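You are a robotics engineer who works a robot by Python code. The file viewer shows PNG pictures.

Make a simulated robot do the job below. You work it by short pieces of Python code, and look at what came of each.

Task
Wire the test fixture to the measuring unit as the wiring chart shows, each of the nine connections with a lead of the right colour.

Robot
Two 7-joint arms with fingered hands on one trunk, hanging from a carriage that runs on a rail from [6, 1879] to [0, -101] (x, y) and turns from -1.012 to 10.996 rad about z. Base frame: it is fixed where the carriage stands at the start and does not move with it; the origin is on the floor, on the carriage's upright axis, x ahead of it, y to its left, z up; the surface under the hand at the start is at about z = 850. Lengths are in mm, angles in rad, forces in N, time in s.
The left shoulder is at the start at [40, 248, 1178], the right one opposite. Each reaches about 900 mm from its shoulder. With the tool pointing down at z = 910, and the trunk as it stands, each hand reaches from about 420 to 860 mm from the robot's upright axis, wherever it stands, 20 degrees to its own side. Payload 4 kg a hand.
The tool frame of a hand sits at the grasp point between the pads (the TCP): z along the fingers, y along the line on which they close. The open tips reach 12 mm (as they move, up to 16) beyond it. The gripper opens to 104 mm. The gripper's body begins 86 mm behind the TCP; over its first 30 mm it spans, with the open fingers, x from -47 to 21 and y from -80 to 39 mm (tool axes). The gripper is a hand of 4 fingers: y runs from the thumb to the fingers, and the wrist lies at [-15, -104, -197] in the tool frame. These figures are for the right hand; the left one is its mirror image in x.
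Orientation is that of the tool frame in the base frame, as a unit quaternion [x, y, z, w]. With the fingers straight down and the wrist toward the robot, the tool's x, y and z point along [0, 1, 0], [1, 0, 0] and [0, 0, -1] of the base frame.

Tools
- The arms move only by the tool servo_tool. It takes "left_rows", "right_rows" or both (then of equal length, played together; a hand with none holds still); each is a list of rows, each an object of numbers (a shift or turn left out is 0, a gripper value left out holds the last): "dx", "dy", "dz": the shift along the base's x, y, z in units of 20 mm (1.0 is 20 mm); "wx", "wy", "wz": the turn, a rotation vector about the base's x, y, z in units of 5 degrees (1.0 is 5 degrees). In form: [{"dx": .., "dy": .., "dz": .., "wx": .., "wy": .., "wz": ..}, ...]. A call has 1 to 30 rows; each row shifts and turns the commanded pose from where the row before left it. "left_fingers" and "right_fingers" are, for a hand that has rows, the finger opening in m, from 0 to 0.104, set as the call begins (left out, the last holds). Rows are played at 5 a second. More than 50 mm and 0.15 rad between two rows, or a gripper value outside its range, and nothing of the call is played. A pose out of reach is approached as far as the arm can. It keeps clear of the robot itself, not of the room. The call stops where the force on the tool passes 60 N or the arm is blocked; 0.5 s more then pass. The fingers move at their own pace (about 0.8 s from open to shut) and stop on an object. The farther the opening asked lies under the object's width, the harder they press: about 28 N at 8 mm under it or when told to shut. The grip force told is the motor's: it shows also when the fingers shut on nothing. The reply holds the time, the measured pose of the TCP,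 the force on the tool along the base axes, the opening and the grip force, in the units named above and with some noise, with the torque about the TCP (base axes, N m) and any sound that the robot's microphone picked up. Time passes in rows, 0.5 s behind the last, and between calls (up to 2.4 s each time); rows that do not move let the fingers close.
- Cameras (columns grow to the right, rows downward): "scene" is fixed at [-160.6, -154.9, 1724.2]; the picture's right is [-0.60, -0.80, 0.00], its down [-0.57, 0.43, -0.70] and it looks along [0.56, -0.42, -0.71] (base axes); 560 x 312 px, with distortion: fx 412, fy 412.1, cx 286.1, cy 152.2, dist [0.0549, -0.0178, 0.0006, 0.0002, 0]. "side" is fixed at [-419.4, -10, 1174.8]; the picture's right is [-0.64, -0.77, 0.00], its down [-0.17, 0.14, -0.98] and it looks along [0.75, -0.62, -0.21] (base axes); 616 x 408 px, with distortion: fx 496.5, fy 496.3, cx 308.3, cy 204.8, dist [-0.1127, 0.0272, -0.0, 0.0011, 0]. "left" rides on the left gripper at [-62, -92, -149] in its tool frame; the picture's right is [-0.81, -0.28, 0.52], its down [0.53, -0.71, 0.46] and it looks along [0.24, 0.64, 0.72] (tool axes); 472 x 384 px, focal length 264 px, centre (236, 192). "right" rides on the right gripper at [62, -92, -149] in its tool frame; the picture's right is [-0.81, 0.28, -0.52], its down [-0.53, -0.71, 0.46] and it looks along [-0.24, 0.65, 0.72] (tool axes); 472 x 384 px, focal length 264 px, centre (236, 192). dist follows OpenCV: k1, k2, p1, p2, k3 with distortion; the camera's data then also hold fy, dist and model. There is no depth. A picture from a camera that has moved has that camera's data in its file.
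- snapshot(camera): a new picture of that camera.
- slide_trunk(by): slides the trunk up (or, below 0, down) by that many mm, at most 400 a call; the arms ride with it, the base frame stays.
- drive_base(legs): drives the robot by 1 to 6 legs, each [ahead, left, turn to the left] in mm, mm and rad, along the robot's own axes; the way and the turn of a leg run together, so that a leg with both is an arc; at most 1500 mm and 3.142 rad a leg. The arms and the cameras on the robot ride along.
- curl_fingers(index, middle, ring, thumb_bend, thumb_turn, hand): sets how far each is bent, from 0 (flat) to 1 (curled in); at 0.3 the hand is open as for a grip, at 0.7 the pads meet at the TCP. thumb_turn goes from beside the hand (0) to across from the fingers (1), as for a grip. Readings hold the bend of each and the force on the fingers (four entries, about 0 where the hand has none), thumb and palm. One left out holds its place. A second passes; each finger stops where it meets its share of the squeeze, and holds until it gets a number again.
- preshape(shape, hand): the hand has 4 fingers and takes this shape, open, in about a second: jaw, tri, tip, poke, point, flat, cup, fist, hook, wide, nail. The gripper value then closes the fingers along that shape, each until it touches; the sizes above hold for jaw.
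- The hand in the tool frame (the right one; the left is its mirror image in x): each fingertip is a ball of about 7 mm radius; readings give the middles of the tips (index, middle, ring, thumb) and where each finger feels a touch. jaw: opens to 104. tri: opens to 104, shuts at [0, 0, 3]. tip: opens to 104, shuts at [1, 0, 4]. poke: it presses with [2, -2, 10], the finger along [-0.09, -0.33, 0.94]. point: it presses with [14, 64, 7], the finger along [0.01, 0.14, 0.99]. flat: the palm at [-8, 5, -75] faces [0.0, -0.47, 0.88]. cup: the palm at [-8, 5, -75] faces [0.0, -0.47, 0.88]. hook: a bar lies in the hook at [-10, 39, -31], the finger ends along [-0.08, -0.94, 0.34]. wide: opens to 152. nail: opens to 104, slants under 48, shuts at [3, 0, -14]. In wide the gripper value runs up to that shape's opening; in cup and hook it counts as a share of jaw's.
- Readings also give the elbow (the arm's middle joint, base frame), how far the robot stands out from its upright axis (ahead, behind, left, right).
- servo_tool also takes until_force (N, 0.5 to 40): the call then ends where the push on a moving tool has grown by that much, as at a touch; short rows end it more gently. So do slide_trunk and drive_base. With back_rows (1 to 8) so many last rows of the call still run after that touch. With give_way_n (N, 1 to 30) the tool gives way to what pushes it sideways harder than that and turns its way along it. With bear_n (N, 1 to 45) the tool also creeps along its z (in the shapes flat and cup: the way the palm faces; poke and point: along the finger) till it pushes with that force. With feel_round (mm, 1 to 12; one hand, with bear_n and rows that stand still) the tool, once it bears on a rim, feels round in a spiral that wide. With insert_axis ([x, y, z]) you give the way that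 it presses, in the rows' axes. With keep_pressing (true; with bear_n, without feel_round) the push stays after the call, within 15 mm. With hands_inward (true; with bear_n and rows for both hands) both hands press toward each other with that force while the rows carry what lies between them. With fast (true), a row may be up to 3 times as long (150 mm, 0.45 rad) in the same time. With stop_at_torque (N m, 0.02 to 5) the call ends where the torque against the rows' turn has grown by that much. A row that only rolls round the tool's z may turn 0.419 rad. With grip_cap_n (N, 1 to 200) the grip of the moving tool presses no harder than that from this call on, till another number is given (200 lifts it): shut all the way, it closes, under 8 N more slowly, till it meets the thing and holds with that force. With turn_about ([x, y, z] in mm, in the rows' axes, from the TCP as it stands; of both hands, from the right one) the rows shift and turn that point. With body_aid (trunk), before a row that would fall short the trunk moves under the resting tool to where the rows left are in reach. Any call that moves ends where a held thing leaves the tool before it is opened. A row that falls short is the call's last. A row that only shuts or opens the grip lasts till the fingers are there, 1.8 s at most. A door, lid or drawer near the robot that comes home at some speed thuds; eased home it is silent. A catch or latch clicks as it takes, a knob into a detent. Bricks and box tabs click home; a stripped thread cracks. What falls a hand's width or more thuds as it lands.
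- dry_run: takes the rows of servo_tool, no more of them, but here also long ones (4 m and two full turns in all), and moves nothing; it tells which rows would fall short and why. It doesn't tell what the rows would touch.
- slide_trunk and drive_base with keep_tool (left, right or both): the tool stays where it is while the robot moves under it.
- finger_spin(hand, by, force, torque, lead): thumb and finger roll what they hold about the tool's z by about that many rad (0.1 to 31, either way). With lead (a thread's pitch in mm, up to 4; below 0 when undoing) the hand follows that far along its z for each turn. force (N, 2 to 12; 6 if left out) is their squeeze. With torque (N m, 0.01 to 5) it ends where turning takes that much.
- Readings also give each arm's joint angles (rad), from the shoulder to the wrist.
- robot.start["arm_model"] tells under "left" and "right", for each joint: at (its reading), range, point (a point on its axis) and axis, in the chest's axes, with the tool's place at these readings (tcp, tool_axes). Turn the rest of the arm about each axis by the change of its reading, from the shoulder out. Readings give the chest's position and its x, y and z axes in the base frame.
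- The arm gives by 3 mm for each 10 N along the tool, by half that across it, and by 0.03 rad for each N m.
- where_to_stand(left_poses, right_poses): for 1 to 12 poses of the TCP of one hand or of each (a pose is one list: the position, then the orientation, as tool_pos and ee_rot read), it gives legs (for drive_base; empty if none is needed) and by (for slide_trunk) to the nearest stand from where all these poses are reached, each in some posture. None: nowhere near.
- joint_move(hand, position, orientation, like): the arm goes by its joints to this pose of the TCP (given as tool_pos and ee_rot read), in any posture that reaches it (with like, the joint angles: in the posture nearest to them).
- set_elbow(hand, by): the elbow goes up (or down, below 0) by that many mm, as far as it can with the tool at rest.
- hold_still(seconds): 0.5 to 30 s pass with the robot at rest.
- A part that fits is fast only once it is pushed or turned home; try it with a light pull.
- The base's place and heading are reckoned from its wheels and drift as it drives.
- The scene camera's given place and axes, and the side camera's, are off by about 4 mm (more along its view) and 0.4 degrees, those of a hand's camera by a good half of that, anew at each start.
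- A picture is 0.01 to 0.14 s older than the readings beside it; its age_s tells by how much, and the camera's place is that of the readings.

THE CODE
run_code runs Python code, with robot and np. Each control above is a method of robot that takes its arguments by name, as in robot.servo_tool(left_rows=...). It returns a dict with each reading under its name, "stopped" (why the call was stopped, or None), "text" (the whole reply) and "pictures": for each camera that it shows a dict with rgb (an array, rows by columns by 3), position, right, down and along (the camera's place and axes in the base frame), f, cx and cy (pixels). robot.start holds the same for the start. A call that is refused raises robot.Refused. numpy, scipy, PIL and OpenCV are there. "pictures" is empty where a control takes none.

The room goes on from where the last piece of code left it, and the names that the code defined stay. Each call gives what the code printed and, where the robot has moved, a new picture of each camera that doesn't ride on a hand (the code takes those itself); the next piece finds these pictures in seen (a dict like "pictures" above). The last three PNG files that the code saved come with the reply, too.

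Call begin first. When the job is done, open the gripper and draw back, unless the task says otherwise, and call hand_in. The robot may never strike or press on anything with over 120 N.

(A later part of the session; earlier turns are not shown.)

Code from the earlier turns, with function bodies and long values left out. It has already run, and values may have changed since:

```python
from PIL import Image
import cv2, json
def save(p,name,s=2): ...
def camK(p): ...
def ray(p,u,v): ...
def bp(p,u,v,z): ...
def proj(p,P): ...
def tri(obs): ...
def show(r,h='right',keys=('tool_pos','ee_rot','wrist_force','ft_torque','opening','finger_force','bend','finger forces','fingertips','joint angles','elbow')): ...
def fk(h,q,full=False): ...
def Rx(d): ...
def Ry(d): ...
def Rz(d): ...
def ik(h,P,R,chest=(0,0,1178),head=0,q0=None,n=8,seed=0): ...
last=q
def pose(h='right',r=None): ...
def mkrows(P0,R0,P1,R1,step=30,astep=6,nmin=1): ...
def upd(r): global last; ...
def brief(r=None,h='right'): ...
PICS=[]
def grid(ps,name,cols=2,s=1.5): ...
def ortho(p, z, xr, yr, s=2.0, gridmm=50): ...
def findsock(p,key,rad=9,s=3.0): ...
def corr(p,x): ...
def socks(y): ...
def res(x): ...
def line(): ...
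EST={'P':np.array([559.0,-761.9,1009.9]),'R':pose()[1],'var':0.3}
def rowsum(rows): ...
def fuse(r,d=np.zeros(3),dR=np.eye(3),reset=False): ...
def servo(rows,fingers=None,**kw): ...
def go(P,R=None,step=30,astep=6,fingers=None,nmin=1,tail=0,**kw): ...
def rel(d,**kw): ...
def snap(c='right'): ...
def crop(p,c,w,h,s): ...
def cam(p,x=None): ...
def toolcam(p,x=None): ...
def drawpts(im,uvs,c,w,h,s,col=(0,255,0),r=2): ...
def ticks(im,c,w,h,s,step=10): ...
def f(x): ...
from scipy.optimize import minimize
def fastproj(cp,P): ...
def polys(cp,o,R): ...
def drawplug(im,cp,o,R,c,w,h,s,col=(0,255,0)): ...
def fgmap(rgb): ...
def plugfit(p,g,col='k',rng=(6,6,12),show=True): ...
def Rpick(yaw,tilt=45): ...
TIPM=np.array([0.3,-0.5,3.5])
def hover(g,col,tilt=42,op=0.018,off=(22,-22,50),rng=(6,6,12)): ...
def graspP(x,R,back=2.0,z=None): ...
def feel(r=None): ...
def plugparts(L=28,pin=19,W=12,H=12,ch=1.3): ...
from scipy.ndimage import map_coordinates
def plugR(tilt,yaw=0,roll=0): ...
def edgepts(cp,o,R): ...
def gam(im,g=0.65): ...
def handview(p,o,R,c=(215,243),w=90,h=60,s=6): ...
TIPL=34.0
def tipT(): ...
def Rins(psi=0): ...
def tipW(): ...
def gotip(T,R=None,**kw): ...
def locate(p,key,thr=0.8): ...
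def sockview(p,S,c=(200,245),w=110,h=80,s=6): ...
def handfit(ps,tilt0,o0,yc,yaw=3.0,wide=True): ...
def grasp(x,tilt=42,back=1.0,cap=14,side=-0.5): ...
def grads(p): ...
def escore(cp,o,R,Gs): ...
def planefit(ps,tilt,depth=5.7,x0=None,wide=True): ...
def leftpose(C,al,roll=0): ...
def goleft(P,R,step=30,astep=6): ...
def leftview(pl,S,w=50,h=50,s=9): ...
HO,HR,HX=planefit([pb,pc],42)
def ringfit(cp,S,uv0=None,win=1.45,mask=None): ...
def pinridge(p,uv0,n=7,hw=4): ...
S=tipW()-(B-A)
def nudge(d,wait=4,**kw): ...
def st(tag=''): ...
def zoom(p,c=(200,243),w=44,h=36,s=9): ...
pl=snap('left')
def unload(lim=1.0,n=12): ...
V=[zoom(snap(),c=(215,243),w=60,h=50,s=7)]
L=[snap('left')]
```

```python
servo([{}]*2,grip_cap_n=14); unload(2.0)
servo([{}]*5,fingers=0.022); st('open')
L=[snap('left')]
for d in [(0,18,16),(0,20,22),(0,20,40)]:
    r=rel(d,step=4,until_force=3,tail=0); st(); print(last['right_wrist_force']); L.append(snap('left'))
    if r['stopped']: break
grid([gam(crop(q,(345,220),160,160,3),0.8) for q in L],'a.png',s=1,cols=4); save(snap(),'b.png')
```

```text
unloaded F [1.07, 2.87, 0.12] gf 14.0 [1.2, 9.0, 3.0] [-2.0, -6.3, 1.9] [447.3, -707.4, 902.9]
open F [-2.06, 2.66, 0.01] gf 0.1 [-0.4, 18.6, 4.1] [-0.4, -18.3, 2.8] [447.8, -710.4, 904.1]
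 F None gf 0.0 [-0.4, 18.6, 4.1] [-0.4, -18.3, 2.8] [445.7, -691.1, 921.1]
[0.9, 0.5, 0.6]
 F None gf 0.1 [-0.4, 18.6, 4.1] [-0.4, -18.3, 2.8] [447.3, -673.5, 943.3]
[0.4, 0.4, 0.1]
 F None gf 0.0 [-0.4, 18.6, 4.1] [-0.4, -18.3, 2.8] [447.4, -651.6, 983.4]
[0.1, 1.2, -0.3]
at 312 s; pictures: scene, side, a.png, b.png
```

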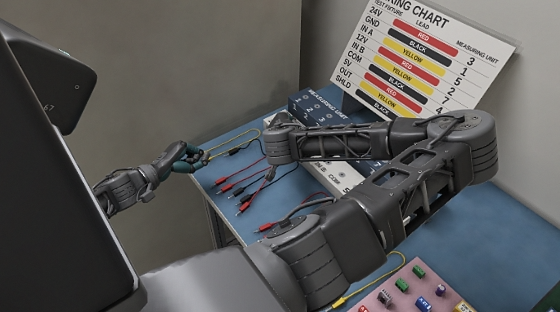

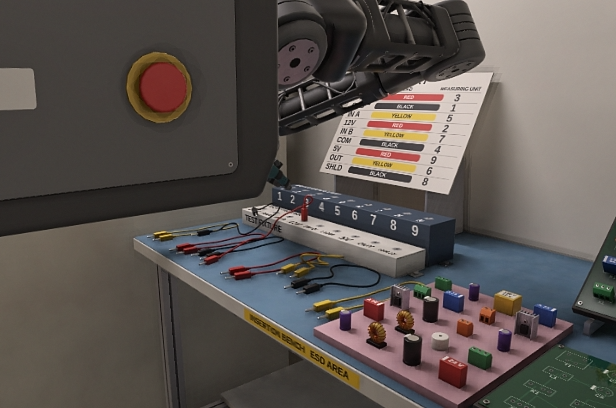

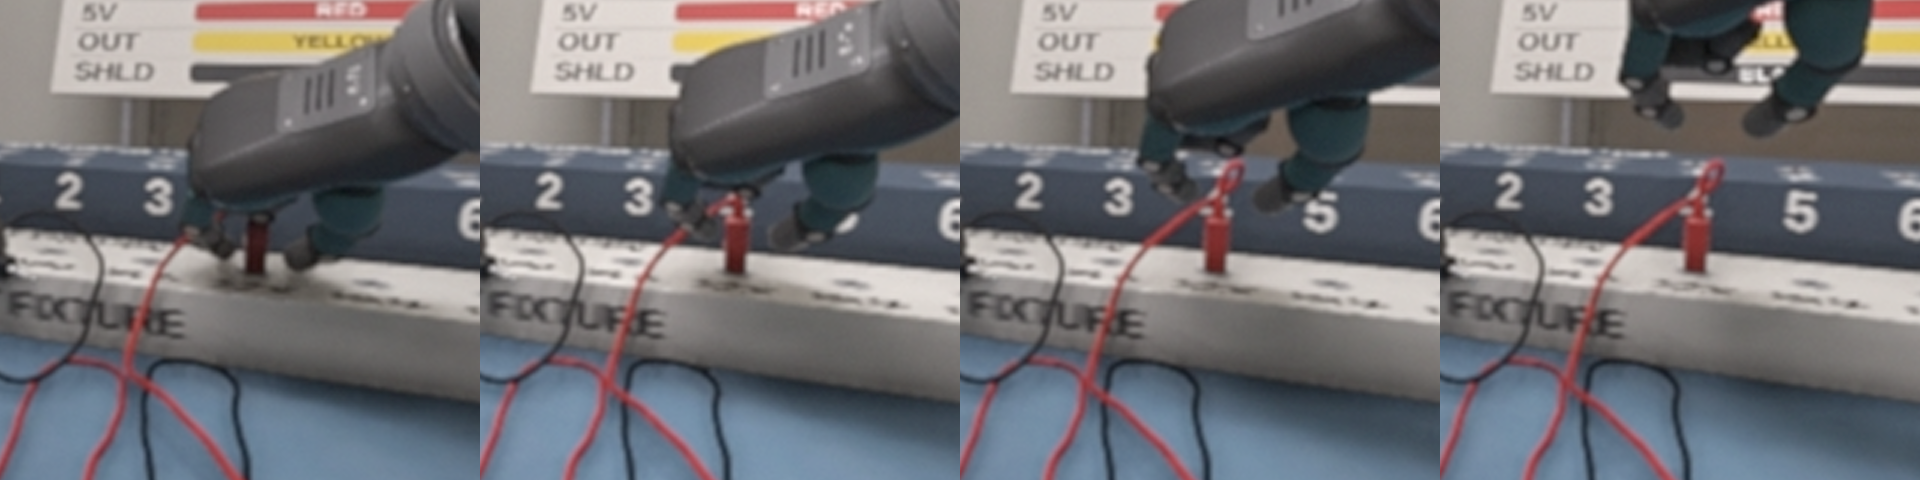

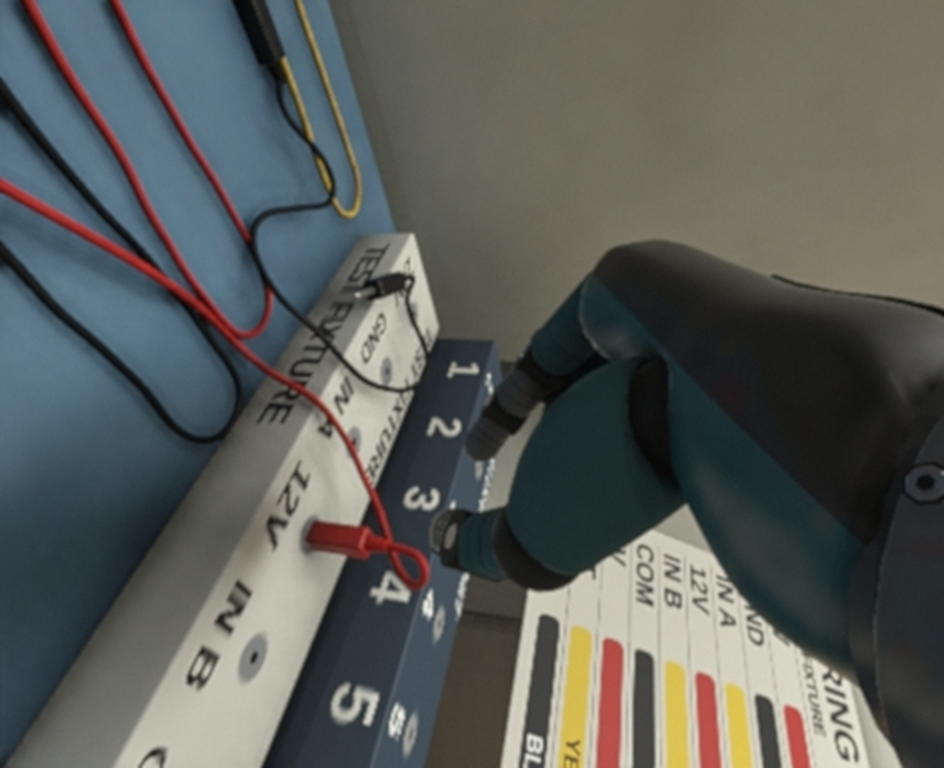

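```python
PL,RL=leftpose((440,-140,1040),(0.45,-0.85,-0.1)); goleft(PL,RL)
def mkH(x,tilt=42,depth=5.7): return Rpick(0,tilt).T@np.array([x[0],x[1],-depth]),plugR(tilt,x[2])
def track(p,x0,tilt=42,span=1):
    cp=toolcam(p); Gs=[grads(p)]; x0=np.array(x0,float)
    sc=lambda x:-escore(cp,*mkH(x,tilt),Gs)+0.002*np.sum(((x-x0)/[1,1,3])**2)/span**2
    G=[x0+[a,b,t] for a in(-span,0,span) for b in(-span,0,span) for t in span*np.array([-5,-2.5,0,2.5,5])]
    best=None
    for x in sorted(G,key=sc)[:2]:
        r=minimize(sc,x,method='Nelder-Mead',options=dict(initial_simplex=np.vstack([x,x+np.diag([.5,.5,1.5])]),xatol=.05,fatol=2e-4))
        if best is None or r.fun<best.fun: best=r
    return best.x,-best.fun
def plugmask(p,o,R):
    m=np.zeros(p['rgb'].shape[:2],np.uint8)
    for pl_ in polys(toolcam(p),o,R): cv2.fillConvexPoly(m,np.round(pl_*16).astype(np.int32),255,cv2.LINE_AA,4)
    return cv2.dilate(m,np.ones((3,3),np.uint8))<128
DZ=1.2
def measure(p,S,hx,tilt=42,span=1):
    hx,q=track(p,hx,tilt,span); o,R=mkH(hx,tilt); cp=cam(p)
    uv,e=ringfit(cp,S,mask=plugmask(p,o,R))
    T=p['P']+p['R']@(o+TIPL*R[:,1]); Sr=bp(cp,*uv,S[2])
    a=Sr-cp['position']; a[2]=0; a/=np.linalg.norm(a); n=np.array([-a[1],a[0],0])
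    Tc=bp(cp,*fastproj(cp,T[None])[0],S[2]-DZ)
    return dict(hx=hx,q=q,uv=uv,e=e,a=a,n=n,T=T,Sr=Sr,perp=float((T-Sr)@n),along=float((T-Sr)@a),h=float(T[2]-S[2]+DZ),cal=float((Tc-Sr)@a),o=o,R=R)
def mview(p,m,c=(205,243),w=56,h=40,s=7):
    im=gam(crop(p,c,w,h,s),0.75); drawplug(im,toolcam(p),m['o'],m['R'],c,w,h,s); t=np.linspace(0,2*np.pi,24); cp=cam(p)
    drawpts(im,fastproj(cp,m['Sr']+8.3*np.stack([np.cos(t),np.sin(t),0*t],1)),c,w,h,s,(255,0,255),1); drawpts(im,[m['uv']],c,w,h,s,(255,0,255),2)
    cv2.putText(im,'%d p%.1f c%.1f'%(p['id'],m['perp'],m['cal']),(4,14),0,0.5,(255,255,0),1); return im
V=[]; hx=np.array(HX)
S12=np.array([448.0,-715.3,889.5])
for q in PICS:
    if q['cam']=='right' and abs(q['P'][0]-448)<6 and 921<q['P'][2]<934 and q['P'][1]<-700:
        m=measure(q,S12,hx); hx=m['hx']; print(q['id'],hx,round(m['q'],2),round(m['e'],1),{k:round(m[k],2) for k in('perp','along','h','cal')}); V.append(mview(q,m))
grid(V[:12],'a.png',s=1,cols=4)
```

```text
left P [ 519.1 -299.6  985.7] z-axis [-0.14 -0.84 -0.52] F [0.3, -0.1, 0.4] op 0.0 gf 0.1 elb [329.9, 216.1, 1105.0] q [ 1.13  0.28 -1.6   1.35  0.36  0.28  1.38] stop None
106 [-2.52  2.68 -0.41] 0.54 5.4 {'perp': 1.92, 'along': 2.52, 'h': 7.31, 'cal': 18.6}
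108 [-1.32  1.71  3.66] 0.57 5.3 {'perp': 1.34, 'along': 5.02, 'h': -1.12, 'cal': 2.53}
110 [-1.65  2.31  0.67] 0.57 4.8 {'perp': 1.87, 'along': 2.36, 'h': 0.13, 'cal': 2.63}
111 [-1.73  2.25  0.88] 0.58 4.9 {'perp': 1.88, 'along': 2.11, 'h': 0.19, 'cal': 2.52}
112 [-1.81  2.56 -1.19] 0.58 4.7 {'perp': 1.97, 'along': 3.64, 'h': -0.06, 'cal': 3.51}
113 [-1.82  2.69 -2.66] 0.58 5.1 {'perp': 1.88, 'along': 4.52, 'h': -0.12, 'cal': 4.24}
114 [-1.86  2.68 -2.65] 0.59 5.1 {'perp': 1.89, 'along': 4.46, 'h': -0.11, 'cal': 4.2}
115 [-1.83  2.45 -4.  ] 0.58 5.3 {'perp': 1.96, 'along': 4.57, 'h': 0.21, 'cal': 5.02}
116 [-1.9   2.52 -1.88] 0.56 6.4 {'perp': -0.21, 'along': 3.36, 'h': 0.01, 'cal': 3.36}
117 [-1.86  2.31 -1.83] 0.56 6.1 {'perp': -0.14, 'along': 3.38, 'h': 0.22, 'cal': 3.85}
118 [-1.75  2.11 -1.12] 0.56 5.6 {'perp': -0.31, 'along': 2.71, 'h': -0.41, 'cal': 1.78}
119 [-1.79  1.83 -1.79] 0.58 5.8 {'perp': 0.3, 'along': 3.1, 'h': -0.91, 'cal': 1.06}
120 [-1.75  2.74 -2.86] 0.56 5.1 {'perp': 0.3, 'along': 1.8, 'h': -2.55, 'cal': -3.87}
121 [-1.78  2.53 -2.43] 0.55 4.0 {'perp': 0.21, 'along': 1.81, 'h': -3.17, 'cal': -5.23}
at 313 s; pictures: scene, side, a.png
```

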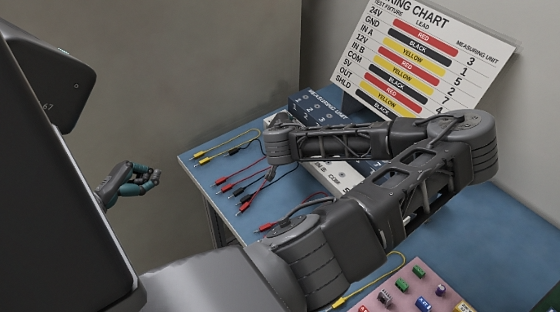

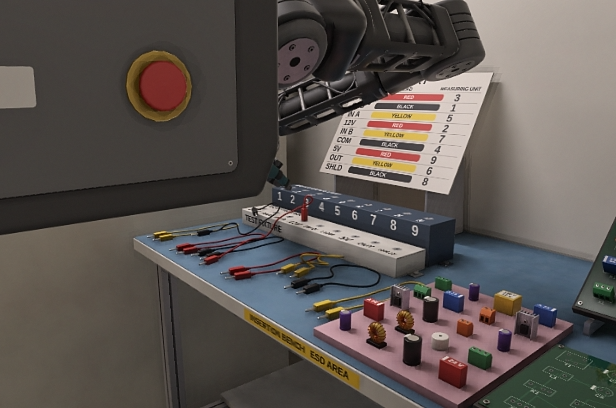

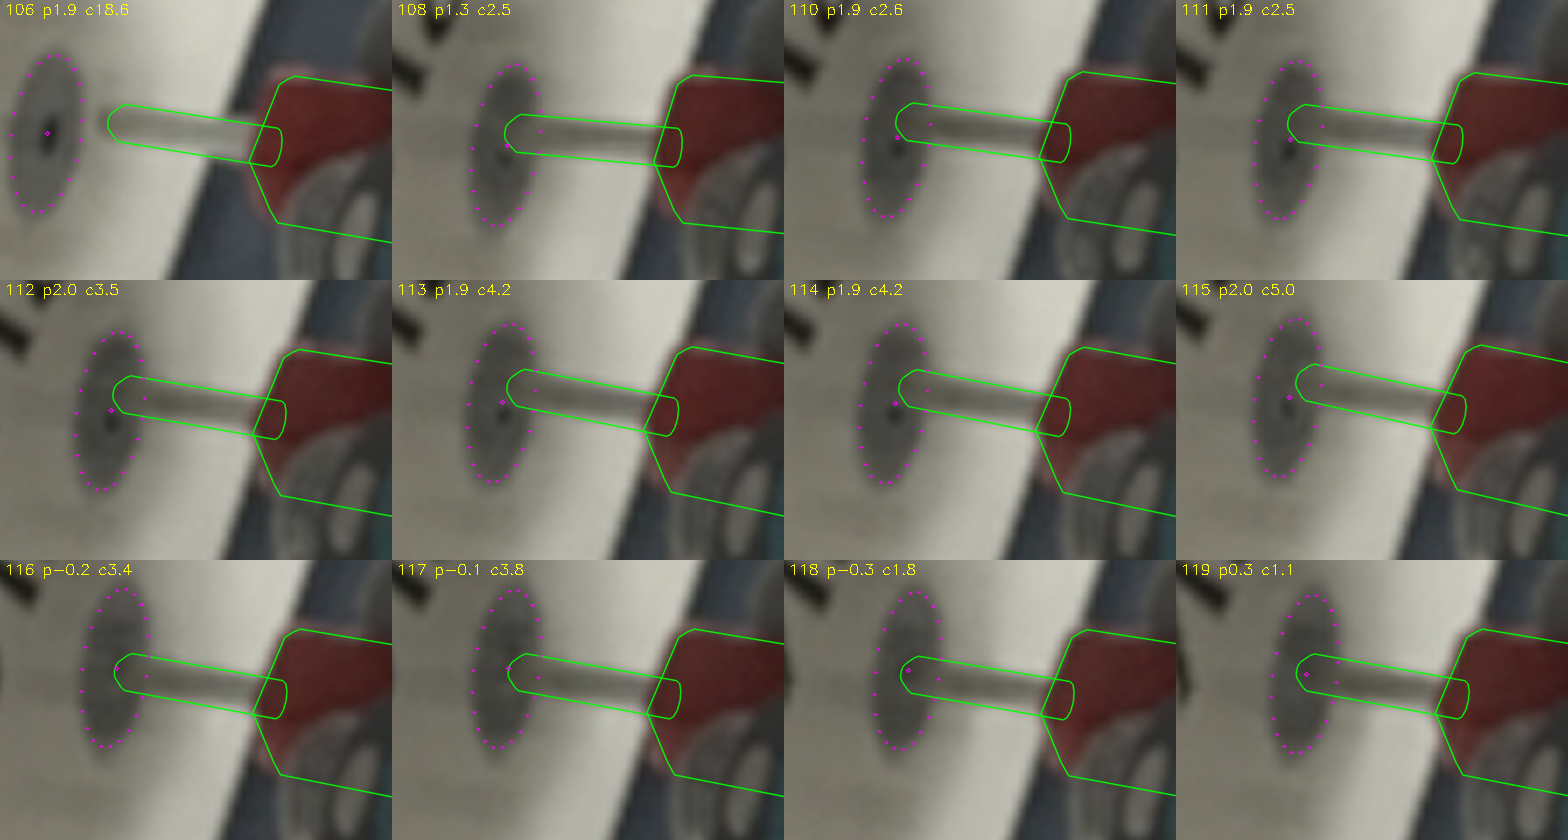

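```python
def ringfit2(cp,S,mask=None,uv0=None,sgn=1,span=3):
    c=fastproj(cp,S[None])[0]; t=np.linspace(0,2*np.pi,72,endpoint=False)
    g=np.log(cv2.GaussianBlur(cp['rgb'].astype(np.float32).mean(2),(0,0),0.5)+5)
    gx=cv2.Sobel(g,cv2.CV_32F,1,0)/8; gy=cv2.Sobel(g,cv2.CV_32F,0,1)/8
    def ell(r):
        E=fastproj(cp,S+r*np.stack([np.cos(t),np.sin(t),0*t],1))-c; T=np.roll(E,-1,0)-np.roll(E,1,0); L=np.linalg.norm(T,axis=1)
        N=np.stack([T[:,1],-T[:,0]],1)/L[:,None]; N*=np.sign((N*E).sum(1))[:,None]; return E,N,L**0.5
    E,N,L=ell(8.3); uv=c.copy() if uv0 is None else np.array(uv0,float)
    def sc(x,ok):
        Q=E+x; d=sgn*(map_coordinates(gx,[Q[:,1],Q[:,0]],order=3,prefilter=False)*N[:,0]+map_coordinates(gy,[Q[:,1],Q[:,0]],order=3,prefilter=False)*N[:,1])
        return -(np.clip(d,-0.02,0.25)*L*ok).sum()/(L*ok).sum()
    okf=lambda x:np.ones(len(t)) if mask is None else map_coordinates(mask.astype(np.float32),[(E+x)[:,1],(E+x)[:,0]],order=0)+1e-6
    G=[uv+[a,b] for a in np.arange(-span,span+.1,1) for b in np.arange(-span,span+.1,1)]
    uv=min(G,key=lambda x:sc(x,okf(x))); ok=okf(uv)
    r=minimize(sc,uv,args=(ok,),method='Nelder-Mead',options=dict(initial_simplex=np.vstack([uv,uv+np.eye(2)*.5]),xatol=.02,fatol=1e-6))
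    return r.x,-r.fun
def measure(p,S,hx,tilt=42,span=1,rspan=4):
    hx,q=track(p,hx,tilt,span); o,R=mkH(hx,tilt); cp=cam(p)
    uv,e=ringfit2(cp,S,plugmask(p,o,R),sgn=1 if S[2]<910 else -1,span=rspan)
    T=p['P']+p['R']@(o+TIPL*R[:,1]); Sr=bp(cp,*uv,S[2])
    a=Sr-cp['position']; a[2]=0; a/=np.linalg.norm(a); n=np.array([-a[1],a[0],0])
    Tc=bp(cp,*fastproj(cp,T[None])[0],S[2]-DZ)
    return dict(hx=hx,q=q,uv=uv,e=e,a=a,n=n,T=T,Sr=Sr,perp=float((T-Sr)@n),along=float((T-Sr)@a),h=float(T[2]-S[2]+DZ),cal=float((Tc-Sr)@a),o=o,R=R)
V=[]
for q in PICS:
    if q['cam']!='right' or not(q['P'][1]<-700 and 915<q['P'][2]<930): continue
    if abs(q['P'][0]-448)<6 and q['id'] in(108,110,113,116,118,120,123): m=measure(q,S12,(-1.7,2.5,0),span=1.5)
    elif abs(q['P'][0]-560)<6 and q['id']>55: m=measure(q,np.array([558.8,-715.5,889.7]),(-1.5,3.5,2),span=1.5)
    else: continue
    print(q['id'],q['P'],m['hx'],round(m['q'],2),round(m['e'],3),{k:round(m[k],2) for k in('perp','along','h','cal')}); V.append(mview(q,m))
grid(V[:16],'a.png',s=1,cols=4)
```

```text
60 [ 559.47 -706.35  928.67] [-3.07  4.19 -0.06] 0.61 0.174 {'perp': -0.22, 'along': 0.38, 'h': 2.65, 'cal': 7.99}
61 [ 559.42 -706.28  927.94] [-3.08  4.2  -0.13] 0.63 0.175 {'perp': -0.36, 'along': 2.64, 'h': 1.92, 'cal': 8.15}
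62 [ 559.42 -706.28  926.94] [-3.02  3.9  -0.  ] 0.58 0.18 {'perp': -0.27, 'along': 2.04, 'h': 1.21, 'cal': 5.53}
63 [ 559.42 -706.28  925.94] [-3.12  3.84 -0.25] 0.57 0.185 {'perp': 0.11, 'along': 3.33, 'h': 0.28, 'cal': 4.13}
64 [ 559.42 -706.28  924.94] [-2.91  3.42  0.53] 0.57 0.19 {'perp': 0.08, 'along': 4.99, 'h': -0.32, 'cal': 4.04}
65 [ 559.42 -706.28  923.94] [-2.81  3.16  0.71] 0.57 0.184 {'perp': 0.0, 'along': 7.47, 'h': -1.06, 'cal': 4.37}
66 [ 559.42 -706.28  922.94] [-2.79  2.52  2.64] 0.58 0.182 {'perp': 0.01, 'along': 9.02, 'h': -1.47, 'cal': 4.7}
67 [ 559.42 -706.28  921.94] [-2.86  2.64  2.15] 0.59 0.182 {'perp': -0.0, 'along': 12.19, 'h': -2.58, 'cal': 4.6}
68 [ 559.42 -706.28  920.94] [-2.82  2.72  2.13] 0.59 0.175 {'perp': -0.28, 'along': 15.03, 'h': -3.66, 'cal': 4.31}
69 [ 559.42 -706.28  919.94] [-2.79  2.52  2.61] 0.59 0.179 {'perp': -0.28, 'along': 17.57, 'h': -4.47, 'cal': 4.46}
70 [ 561.  -706.5  925.2] [-2.77  2.31  3.3 ] 0.57 0.184 {'perp': 0.19, 'along': 1.68, 'h': 1.0, 'cal': 4.61}
71 [ 561.  -706.5  924.2] [-2.74  2.27  3.6 ] 0.58 0.182 {'perp': 0.23, 'along': 4.23, 'h': 0.05, 'cal': 4.35}
72 [ 561.  -706.5  923.2] [-2.68  2.3   4.07] 0.6 0.179 {'perp': 0.08, 'along': 6.82, 'h': -0.98, 'cal': 3.9}
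73 [ 561.  -706.5  922.2] [-2.8   1.9   4.72] 0.57 0.186 {'perp': 0.02, 'along': 8.36, 'h': -1.6, 'cal': 3.6}
74 [ 561.  -706.5  921.2] [-2.24  1.78  5.92] 0.56 0.188 {'perp': -0.13, 'along': 10.96, 'h': -2.41, 'cal': 3.75}
93 [ 559.01 -710.38  923.8 ] [-1.59  2.29  0.06] 0.55 0.182 {'perp': 1.0, 'along': 3.38, 'h': -1.01, 'cal': 1.08}
108 [ 449.49 -709.64  922.96] [-1.24  1.62  3.86] 0.58 0.18 {'perp': 1.59, 'along': 5.41, 'h': -1.02, 'cal': 3.13}
110 [ 449.45 -709.44  924.81] [-1.6   2.33  0.76] 0.57 0.187 {'perp': 2.05, 'along': 2.55, 'h': 0.11, 'cal': 2.78}
113 [ 448.25 -710.64  924.81] [-1.82  2.7  -2.67] 0.58 0.178 {'perp': 2.03, 'along': 4.88, 'h': -0.13, 'cal': 4.59}
116 [ 447.05 -711.84  924.81] [-1.9   2.5  -1.83] 0.56 0.169 {'perp': -0.64, 'along': 3.51, 'h': 0.02, 'cal': 3.55}
118 [ 446.65 -712.24  924.01] [-1.74  2.12 -1.08] 0.56 0.171 {'perp': -0.53, 'along': 2.98, 'h': -0.42, 'cal': 2.03}
120 [ 446.65 -712.24  922.41] [-1.74  2.74 -2.84] 0.56 0.173 {'perp': 0.13, 'along': 1.68, 'h': -2.55, 'cal': -3.99}
123 [ 446.65 -712.24  920.01] [-2.01  1.85 -3.1 ] 0.57 0.165 {'perp': 0.15, 'along': 3.17, 'h': -4.06, 'cal': -5.95}
at 313 s; pictures: a.png
```

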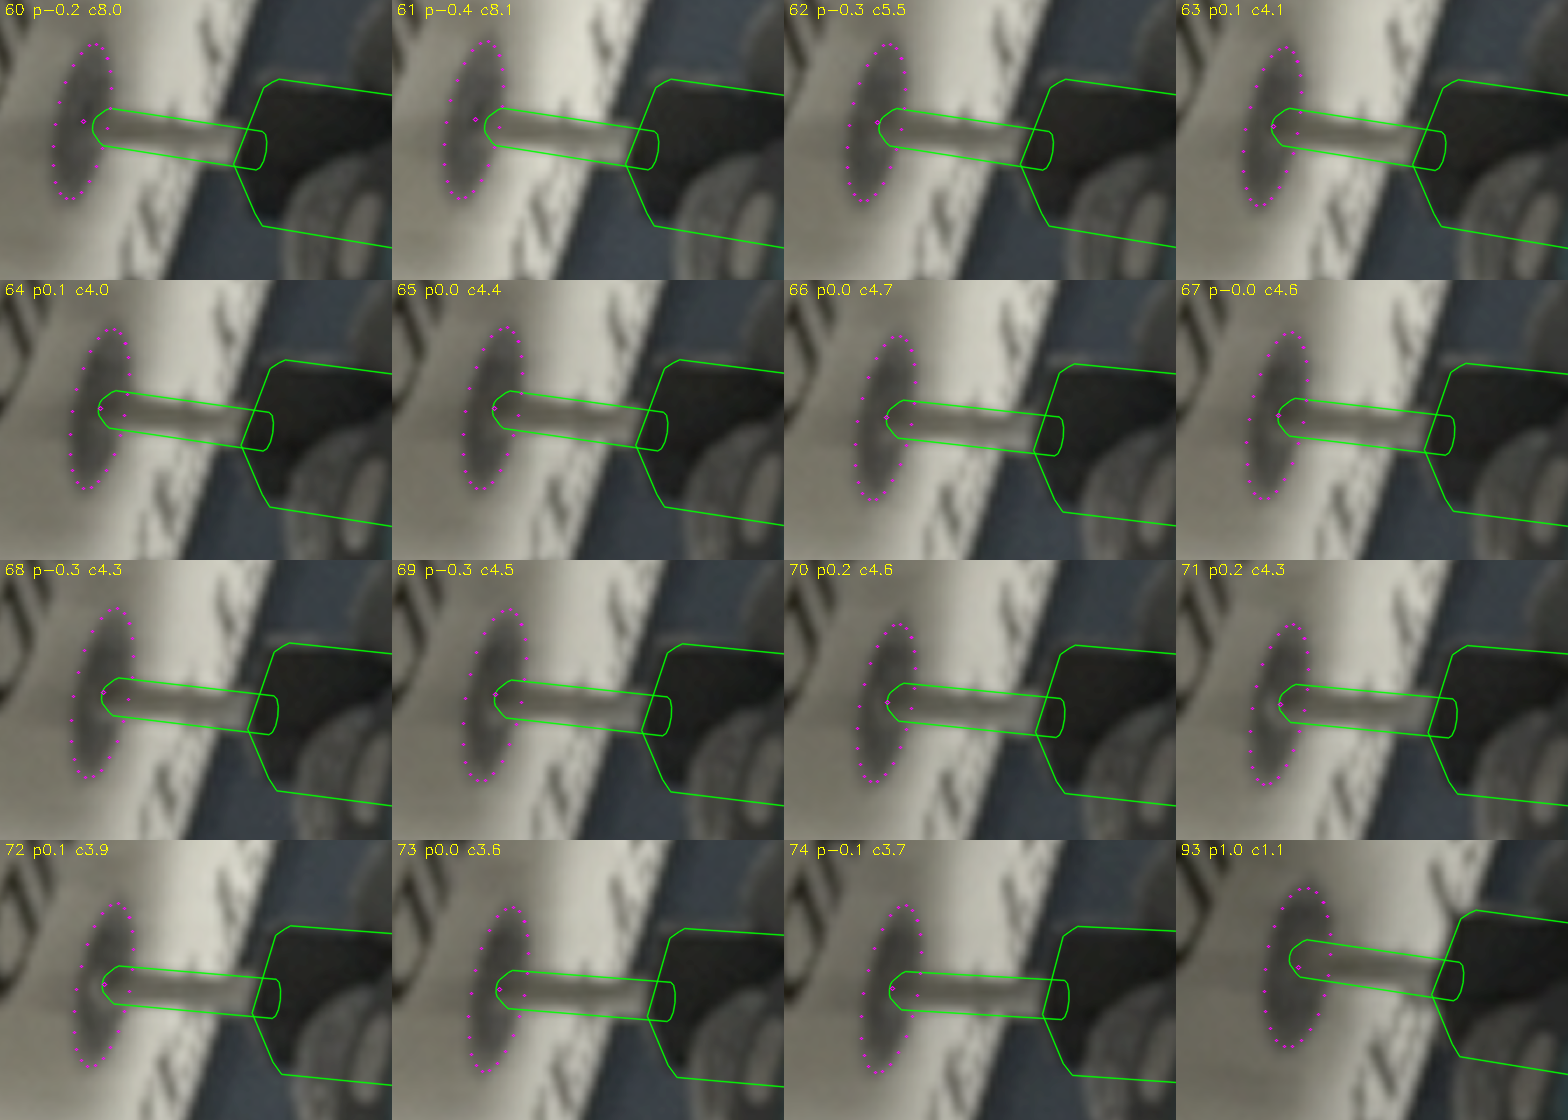

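```python
go((520,-650,1030),Rpick(0,-20)); go((600,-700,985),Rpick(10,-10),tail=3); brief(); pa=snap()
go((570,-670,975),Rpick(25,-40),tail=3); brief(); pb=snap()
out=[]
for q in(pa,pb):
    c=proj(cam(q),[590,-680,896])[0].round(); out.append(ticks(gam(crop(q,c,110,110,6),0.8),c,110,110,6))
grid(out,'a.png',s=1)
```

```text
right P [ 601.2 -700.5  985. ] z-axis [ 0.03 -0.17 -0.99] F [0.2, -0.47, -0.03] op 24.0 gf 0.0 elb [149.2, -643.2, 1193.5] q [ 0.97  1.28 -0.95  1.25  1.42 -0.89 -0.32] stop None
right P [ 569.6 -670.5  974.2] z-axis [ 0.27 -0.59 -0.76] F [0.25, -0.05, -0.05] op 24.0 gf 0.1 elb [85.2, -658.8, 1221.3] q [ 0.8   1.49 -1.04  1.74  0.74 -0.62  0.01] stop None
at 318 s; pictures: scene, side, a.png
```

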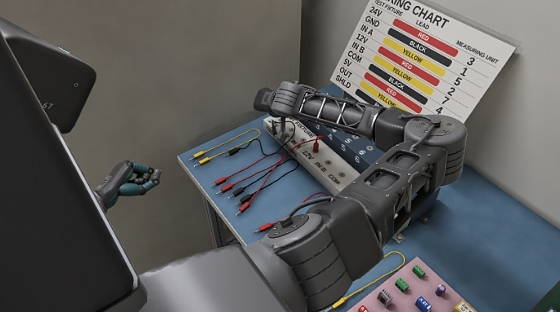

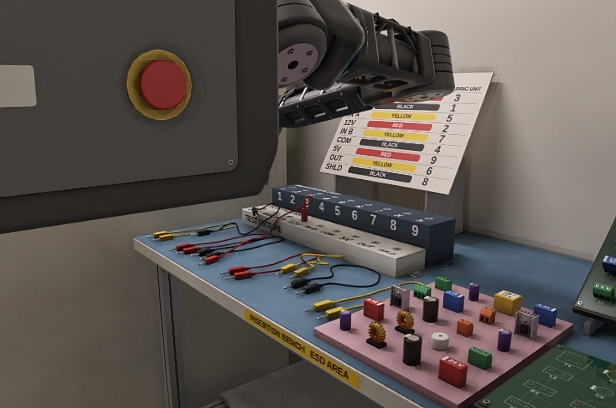

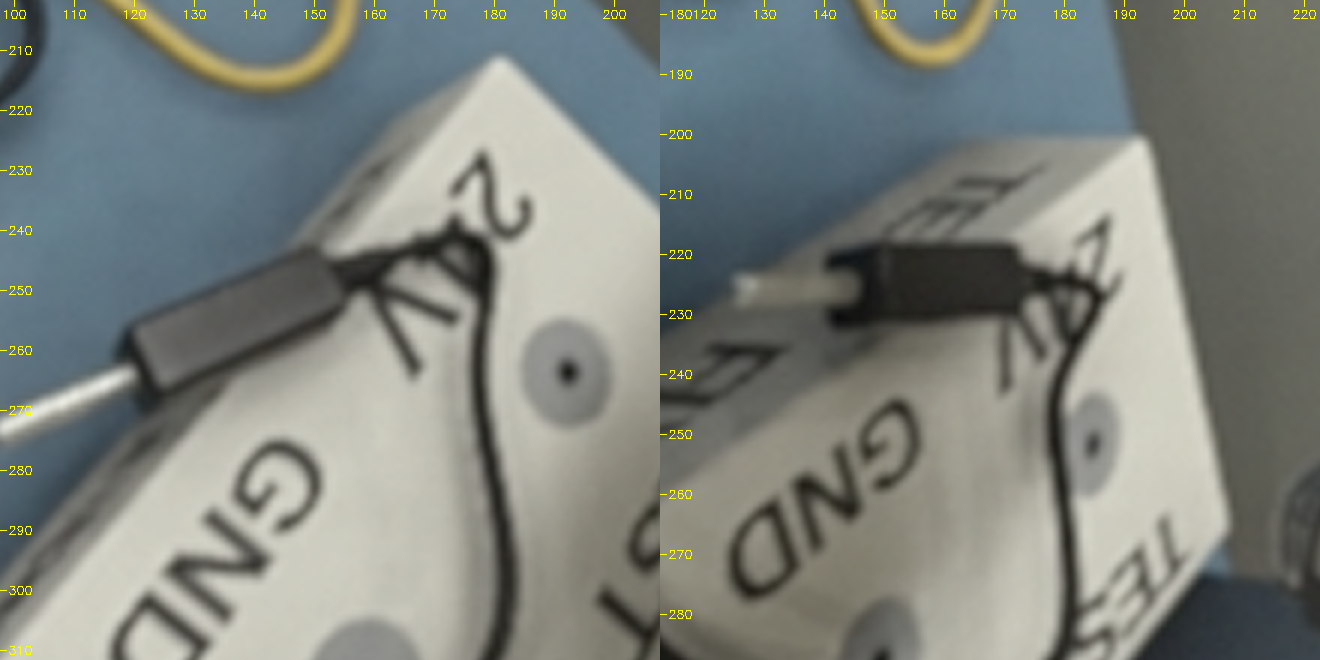

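```python
ca,cb=cam(pa),cam(pb)
Fp,e1=tri([(ca,120.5,264.5),(cb,144,226)]); Rp_,e2=tri([(ca,153.5,248.5),(cb,172.5,224)]); print(Fp,e1,Rp_,e2,np.linalg.norm(Fp-Rp_))
print(tri([(ca,192.3,263.5),(cb,184.7,251.5)]),tri([(ca,181,211),(cb,193,200.5)]))
ax=(Fp-Rp_)/np.linalg.norm(Fp-Rp_); C=(Fp+Rp_)/2; yaw=np.degrees(np.arctan2(-ax[0],ax[1])); print(ax,C,yaw,np.degrees(np.arcsin(ax[2])))
for t in (0,-15,-30):
    R=Rpick(yaw,t); o=ik('right',C+[0,0,5],R,chest=last['chest position'],q0=last['right_joint angles'],n=1)[0]; print(t,o)
```

```text
[ 568.98 -662.66  892.61] [0.2029641678319614, 0.20296416783213614] [ 594.64 -674.04  899.62] [0.4302482968914797, 0.43024829689154154] 28.939850627179098
(array([ 614.81, -716.56,  888.82]), [0.3096513157116549, 0.30965131571162524]) (array([ 650.93, -674.29,  887.57]), [0.22344148019707025, 0.22344148019729468])
[-0.89  0.39 -0.24] [ 581.81 -668.35  896.11] 66.08671064104841 -14.019239532188973
0 (np.float64(6.850131414336612), 0.15077138601867393, array([ 1.21,  0.75, -0.89,  0.19,  1.73, -1.53, -1.84]), array([ 282.98, -544.48, 1174.93]))
-15 (np.float64(0.023355934303548757), 0.7547658232430479, array([ 0.78,  1.04, -0.62,  0.87,  1.8 , -1.25, -1.7 ]), array([ 184.05, -609.5 , 1133.26]))
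-30 (np.float64(0.05649726420429838), 0.9117156981094885, array([ 0.49,  1.19, -0.54,  1.17,  1.95, -0.9 , -1.81]), array([ 126.11, -635.15, 1138.27]))
at 318 s; pictures: none, as the robot has not moved
```

```python
R=Rpick(yaw,-14); G=C+2*ax+np.array([0,0,2.0])-R@TIPM
go(G+[0,0,70],Rpick(yaw,-20),fingers=0.022); brief(); go(G+[0,0,25],R,tail=2); brief(); pa=snap()
r=go(G+[0,0,-1],R,step=1,until_force=2); print(EST['P']-G); feel(); pb=snap()
grid([crop(q,(230,250),120,100,5) for q in(pa,pb)],'a.png',s=1)
```

```text
right P [ 579.  -667.3  972.2] z-axis [ 0.31 -0.14 -0.94] F [0.1, 0.0, 0.2] op 24.0 gf 0.1 elb [150.6, -639.7, 1187.5] q [ 0.93  1.25 -0.91  1.1   2.02 -1.13 -1.65] stop None
right P [ 580.4 -665.3  927. ] z-axis [ 0.22 -0.1  -0.97] F [-0.24, 0.02, -0.63] op 24.0 gf 0.1 elb [179.0, -623.6, 1168.9] q [ 0.99  1.14 -1.01  0.92  2.04 -1.19 -1.68] stop None
STOPPED stopped in row 27 (right hand): the force on the tool changed by as much as was asked; the commanded pose now lies on the row's line, as far along as the tool got
[ 0.97 -0.92  1.9 ]
  ff [0.1, 0.0, 0.1, 0.0, 1.2, 0.1] tips [-0.4, 18.6, 4.1] [-0.4, -18.3, 2.8] touch [None, None, None, [2.9, -22.3, 12.0]] tq [0.01, 0.01, 0.01] bend [0.6, 0.93, 0.95, 0.62, 1.0] {}
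at 327 s; pictures: scene, side, a.png
```

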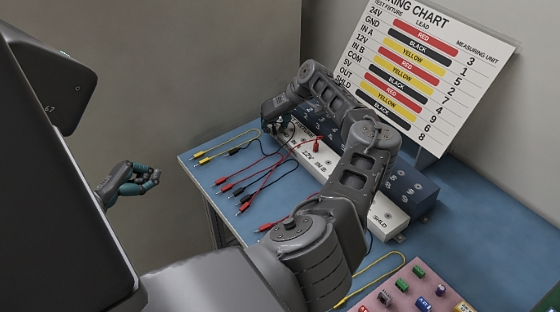

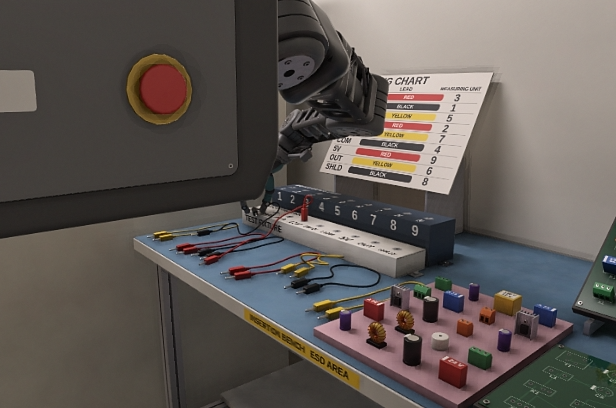

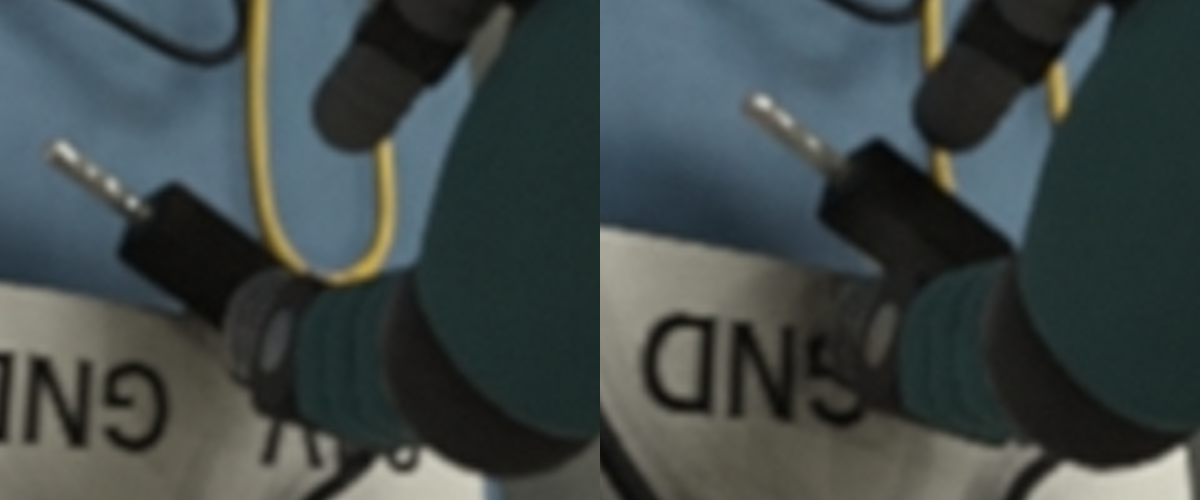

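```python
nudge((0,0,0.5),wait=0); servo([{}]*8,fingers=0.0,grip_cap_n=11); st('grip'); print(last['right_opening']); feel(); pa=snap()
if 4<last['right_opening']<14:
    rel((0,5,30),step=6); feel(); go((580,-600,950),Rpick(35,-5),step=15,astep=4); feel()
    go((580,-490,900),Rpick(0,0),step=15,astep=4,tail=2); brief(); feel()
pb=snap(); grid([crop(q,(230,250),120,100,5) for q in(pa,pb)],'a.png',s=1); grid([pb,snap('left')],'b.png',s=1.6)
```

```text
grip F [-0.1, 0.08, 0.35] gf 10.9 [1.7, 9.6, 4.9] [-0.4, -12.1, 3.1] [579.2, -667.2, 903.4]
7.1
  ff [11.1, 0.0, 0.0, 0.1, 11.0, 0.0] tips [1.7, 9.6, 4.9] [-0.4, -12.1, 3.1] touch [[1.7, 5.7, 3.0], None, None, [1.2, -7.0, 3.3]] tq [0.0, -0.05, -0.04] bend [0.68, 1.0, 1.0, 0.67, 1.0] {}
  ff [10.8, 0.1, 0.0, 0.1, 10.9, 0.1] tips [1.7, 9.6, 4.9] [1.4, -12.4, 3.3] touch [[1.3, 4.8, 2.9], None, None, [1.7, -8.0, 3.6]] tq [0.0, 0.02, 0.0] bend [0.68, 1.0, 1.0, 0.67, 1.0] {}
  ff [10.8, 0.0, 0.0, 0.0, 10.8, 0.0] tips [1.7, 9.6, 4.9] [1.4, -12.4, 3.3] touch [[1.4, 5.6, 3.1], None, None, [1.9, -6.3, 4.3]] tq [-0.01, 0.02, -0.02] bend [0.68, 1.0, 1.0, 0.67, 1.0] {}
right P [ 579.7 -489.4  900.6] z-axis [ 0.  0. -1.] F [-0.14, -0.29, 0.06] op 7.0 gf 10.9 elb [155.8, -635.7, 1175.5] q [ 0.92  1.23 -1.19  1.72  0.94 -0.81  0.66] stop None
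  ff [10.8, 0.0, 0.0, 0.0, 10.7, 0.1] tips [1.7, 9.6, 4.9] [1.4, -12.4, 3.3] touch [[1.7, 4.5, 3.0], None, None, [1.4, -7.2, 3.9]] tq [0.0, 0.01, 0.01] bend [0.68, 1.0, 1.0, 0.67, 1.0] {}
at 337 s; pictures: scene, side, a.png, b.png
```

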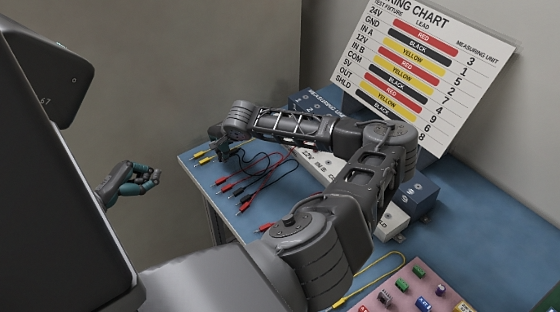

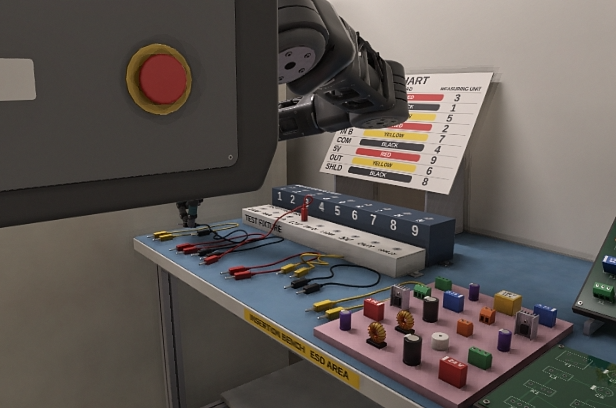

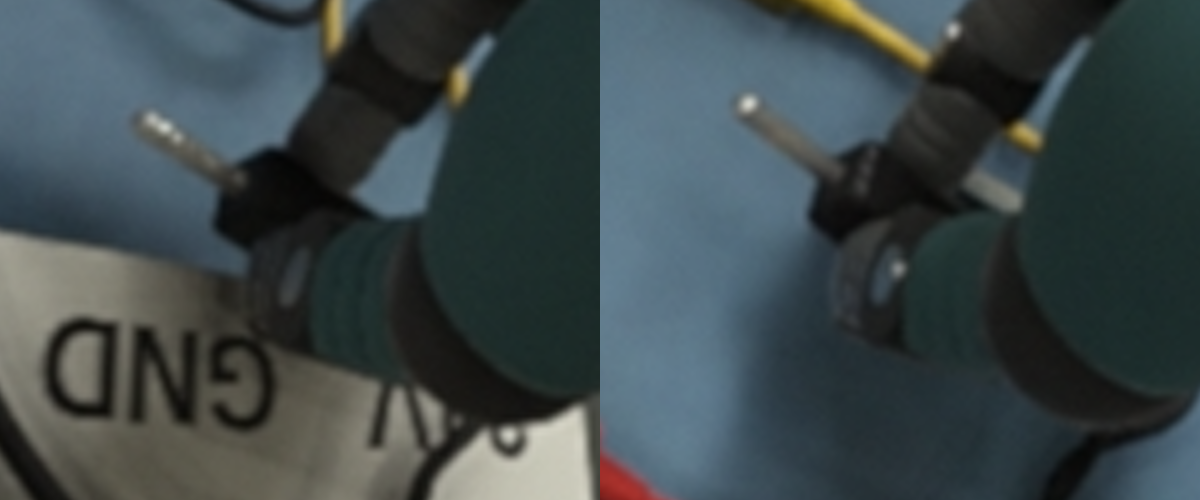

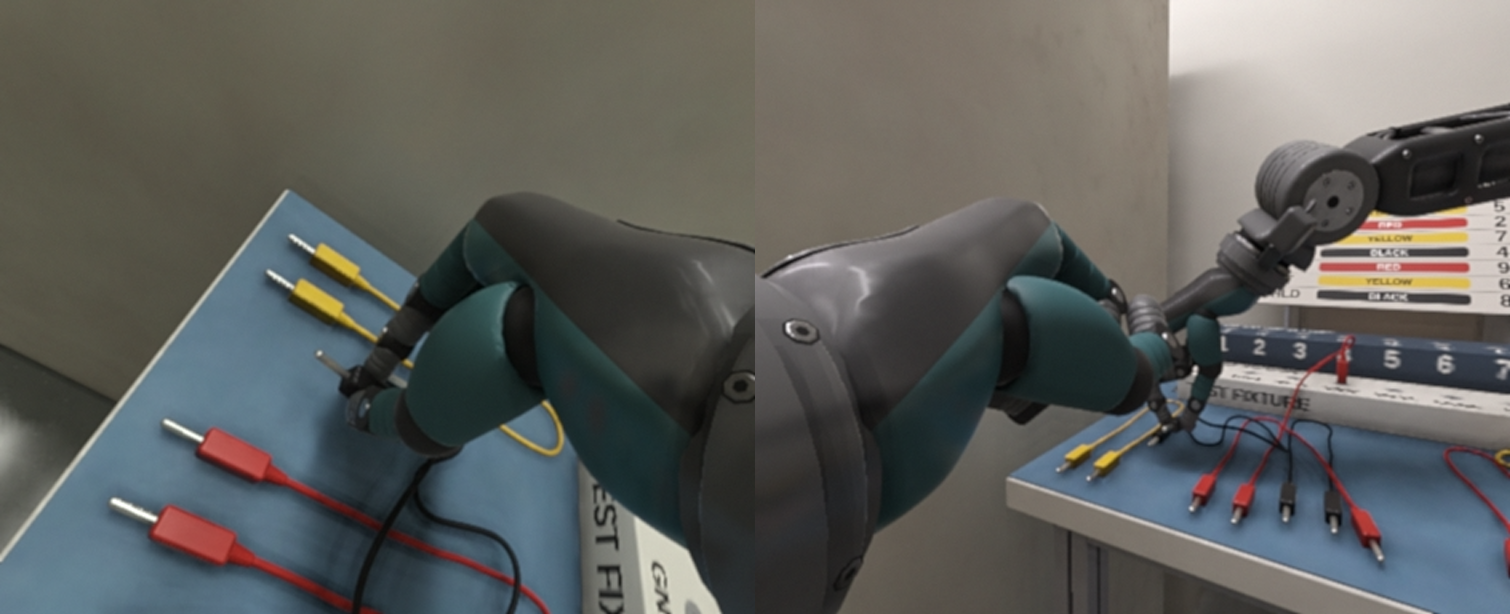

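```python
r=go((580,-490,860),Rpick(0,-5),step=1.5,until_force=2.5); brief(); feel()
servo([{}]*5,fingers=0.02); rel((0,0,30),step=6)
x,p,im=hover((580,-490,0),'k',rng=(8,9,24))
grid([im],'a.png',s=1,cols=1); save(p,'b.png')
```

```text
STOPPED stopped in row 26 (right hand): the force on the tool changed by as much as was asked; the commanded pose now lies on the row's line, as far along as the tool got
right P [ 580.  -489.3  864.3] z-axis [ 0.   -0.07 -1.  ] F [-0.2, 0.1, 0.5] op 6.8 gf 11.1 elb [167.1, -626.1, 1160.6] q [ 0.88  1.17 -1.21  1.68  0.79 -0.82  0.73] stop stopped in row 26 (right hand): the force on the tool changed by as much as was asked; the commanded pose now lies on the row's line, as far along as the tool got
  ff [10.7, 0.0, 0.0, 0.0, 11.0, 0.0] tips [1.4, 9.9, 4.2] [1.1, -11.0, 3.3] touch [[1.5, 5.2, 4.1], None, None, [1.4, -5.7, 2.5]] tq [-0.01, -0.02, -0.01] bend [0.67, 1.0, 1.0, 0.67, 1.0] {}
right P [ 602.2 -510.6  905.6] z-axis [ 0.    0.67 -0.74] F [-0.02, -0.23, -0.24] op 16.4 gf 0.1 elb [159.7, -620.0, 1135.0] q [ 0.69  1.12 -0.88  1.19  2.2  -0.77 -0.27] stop None
plug [ 582.52 -491.45    8.47] 767
at 348 s; pictures: scene, side, a.png, b.png
```

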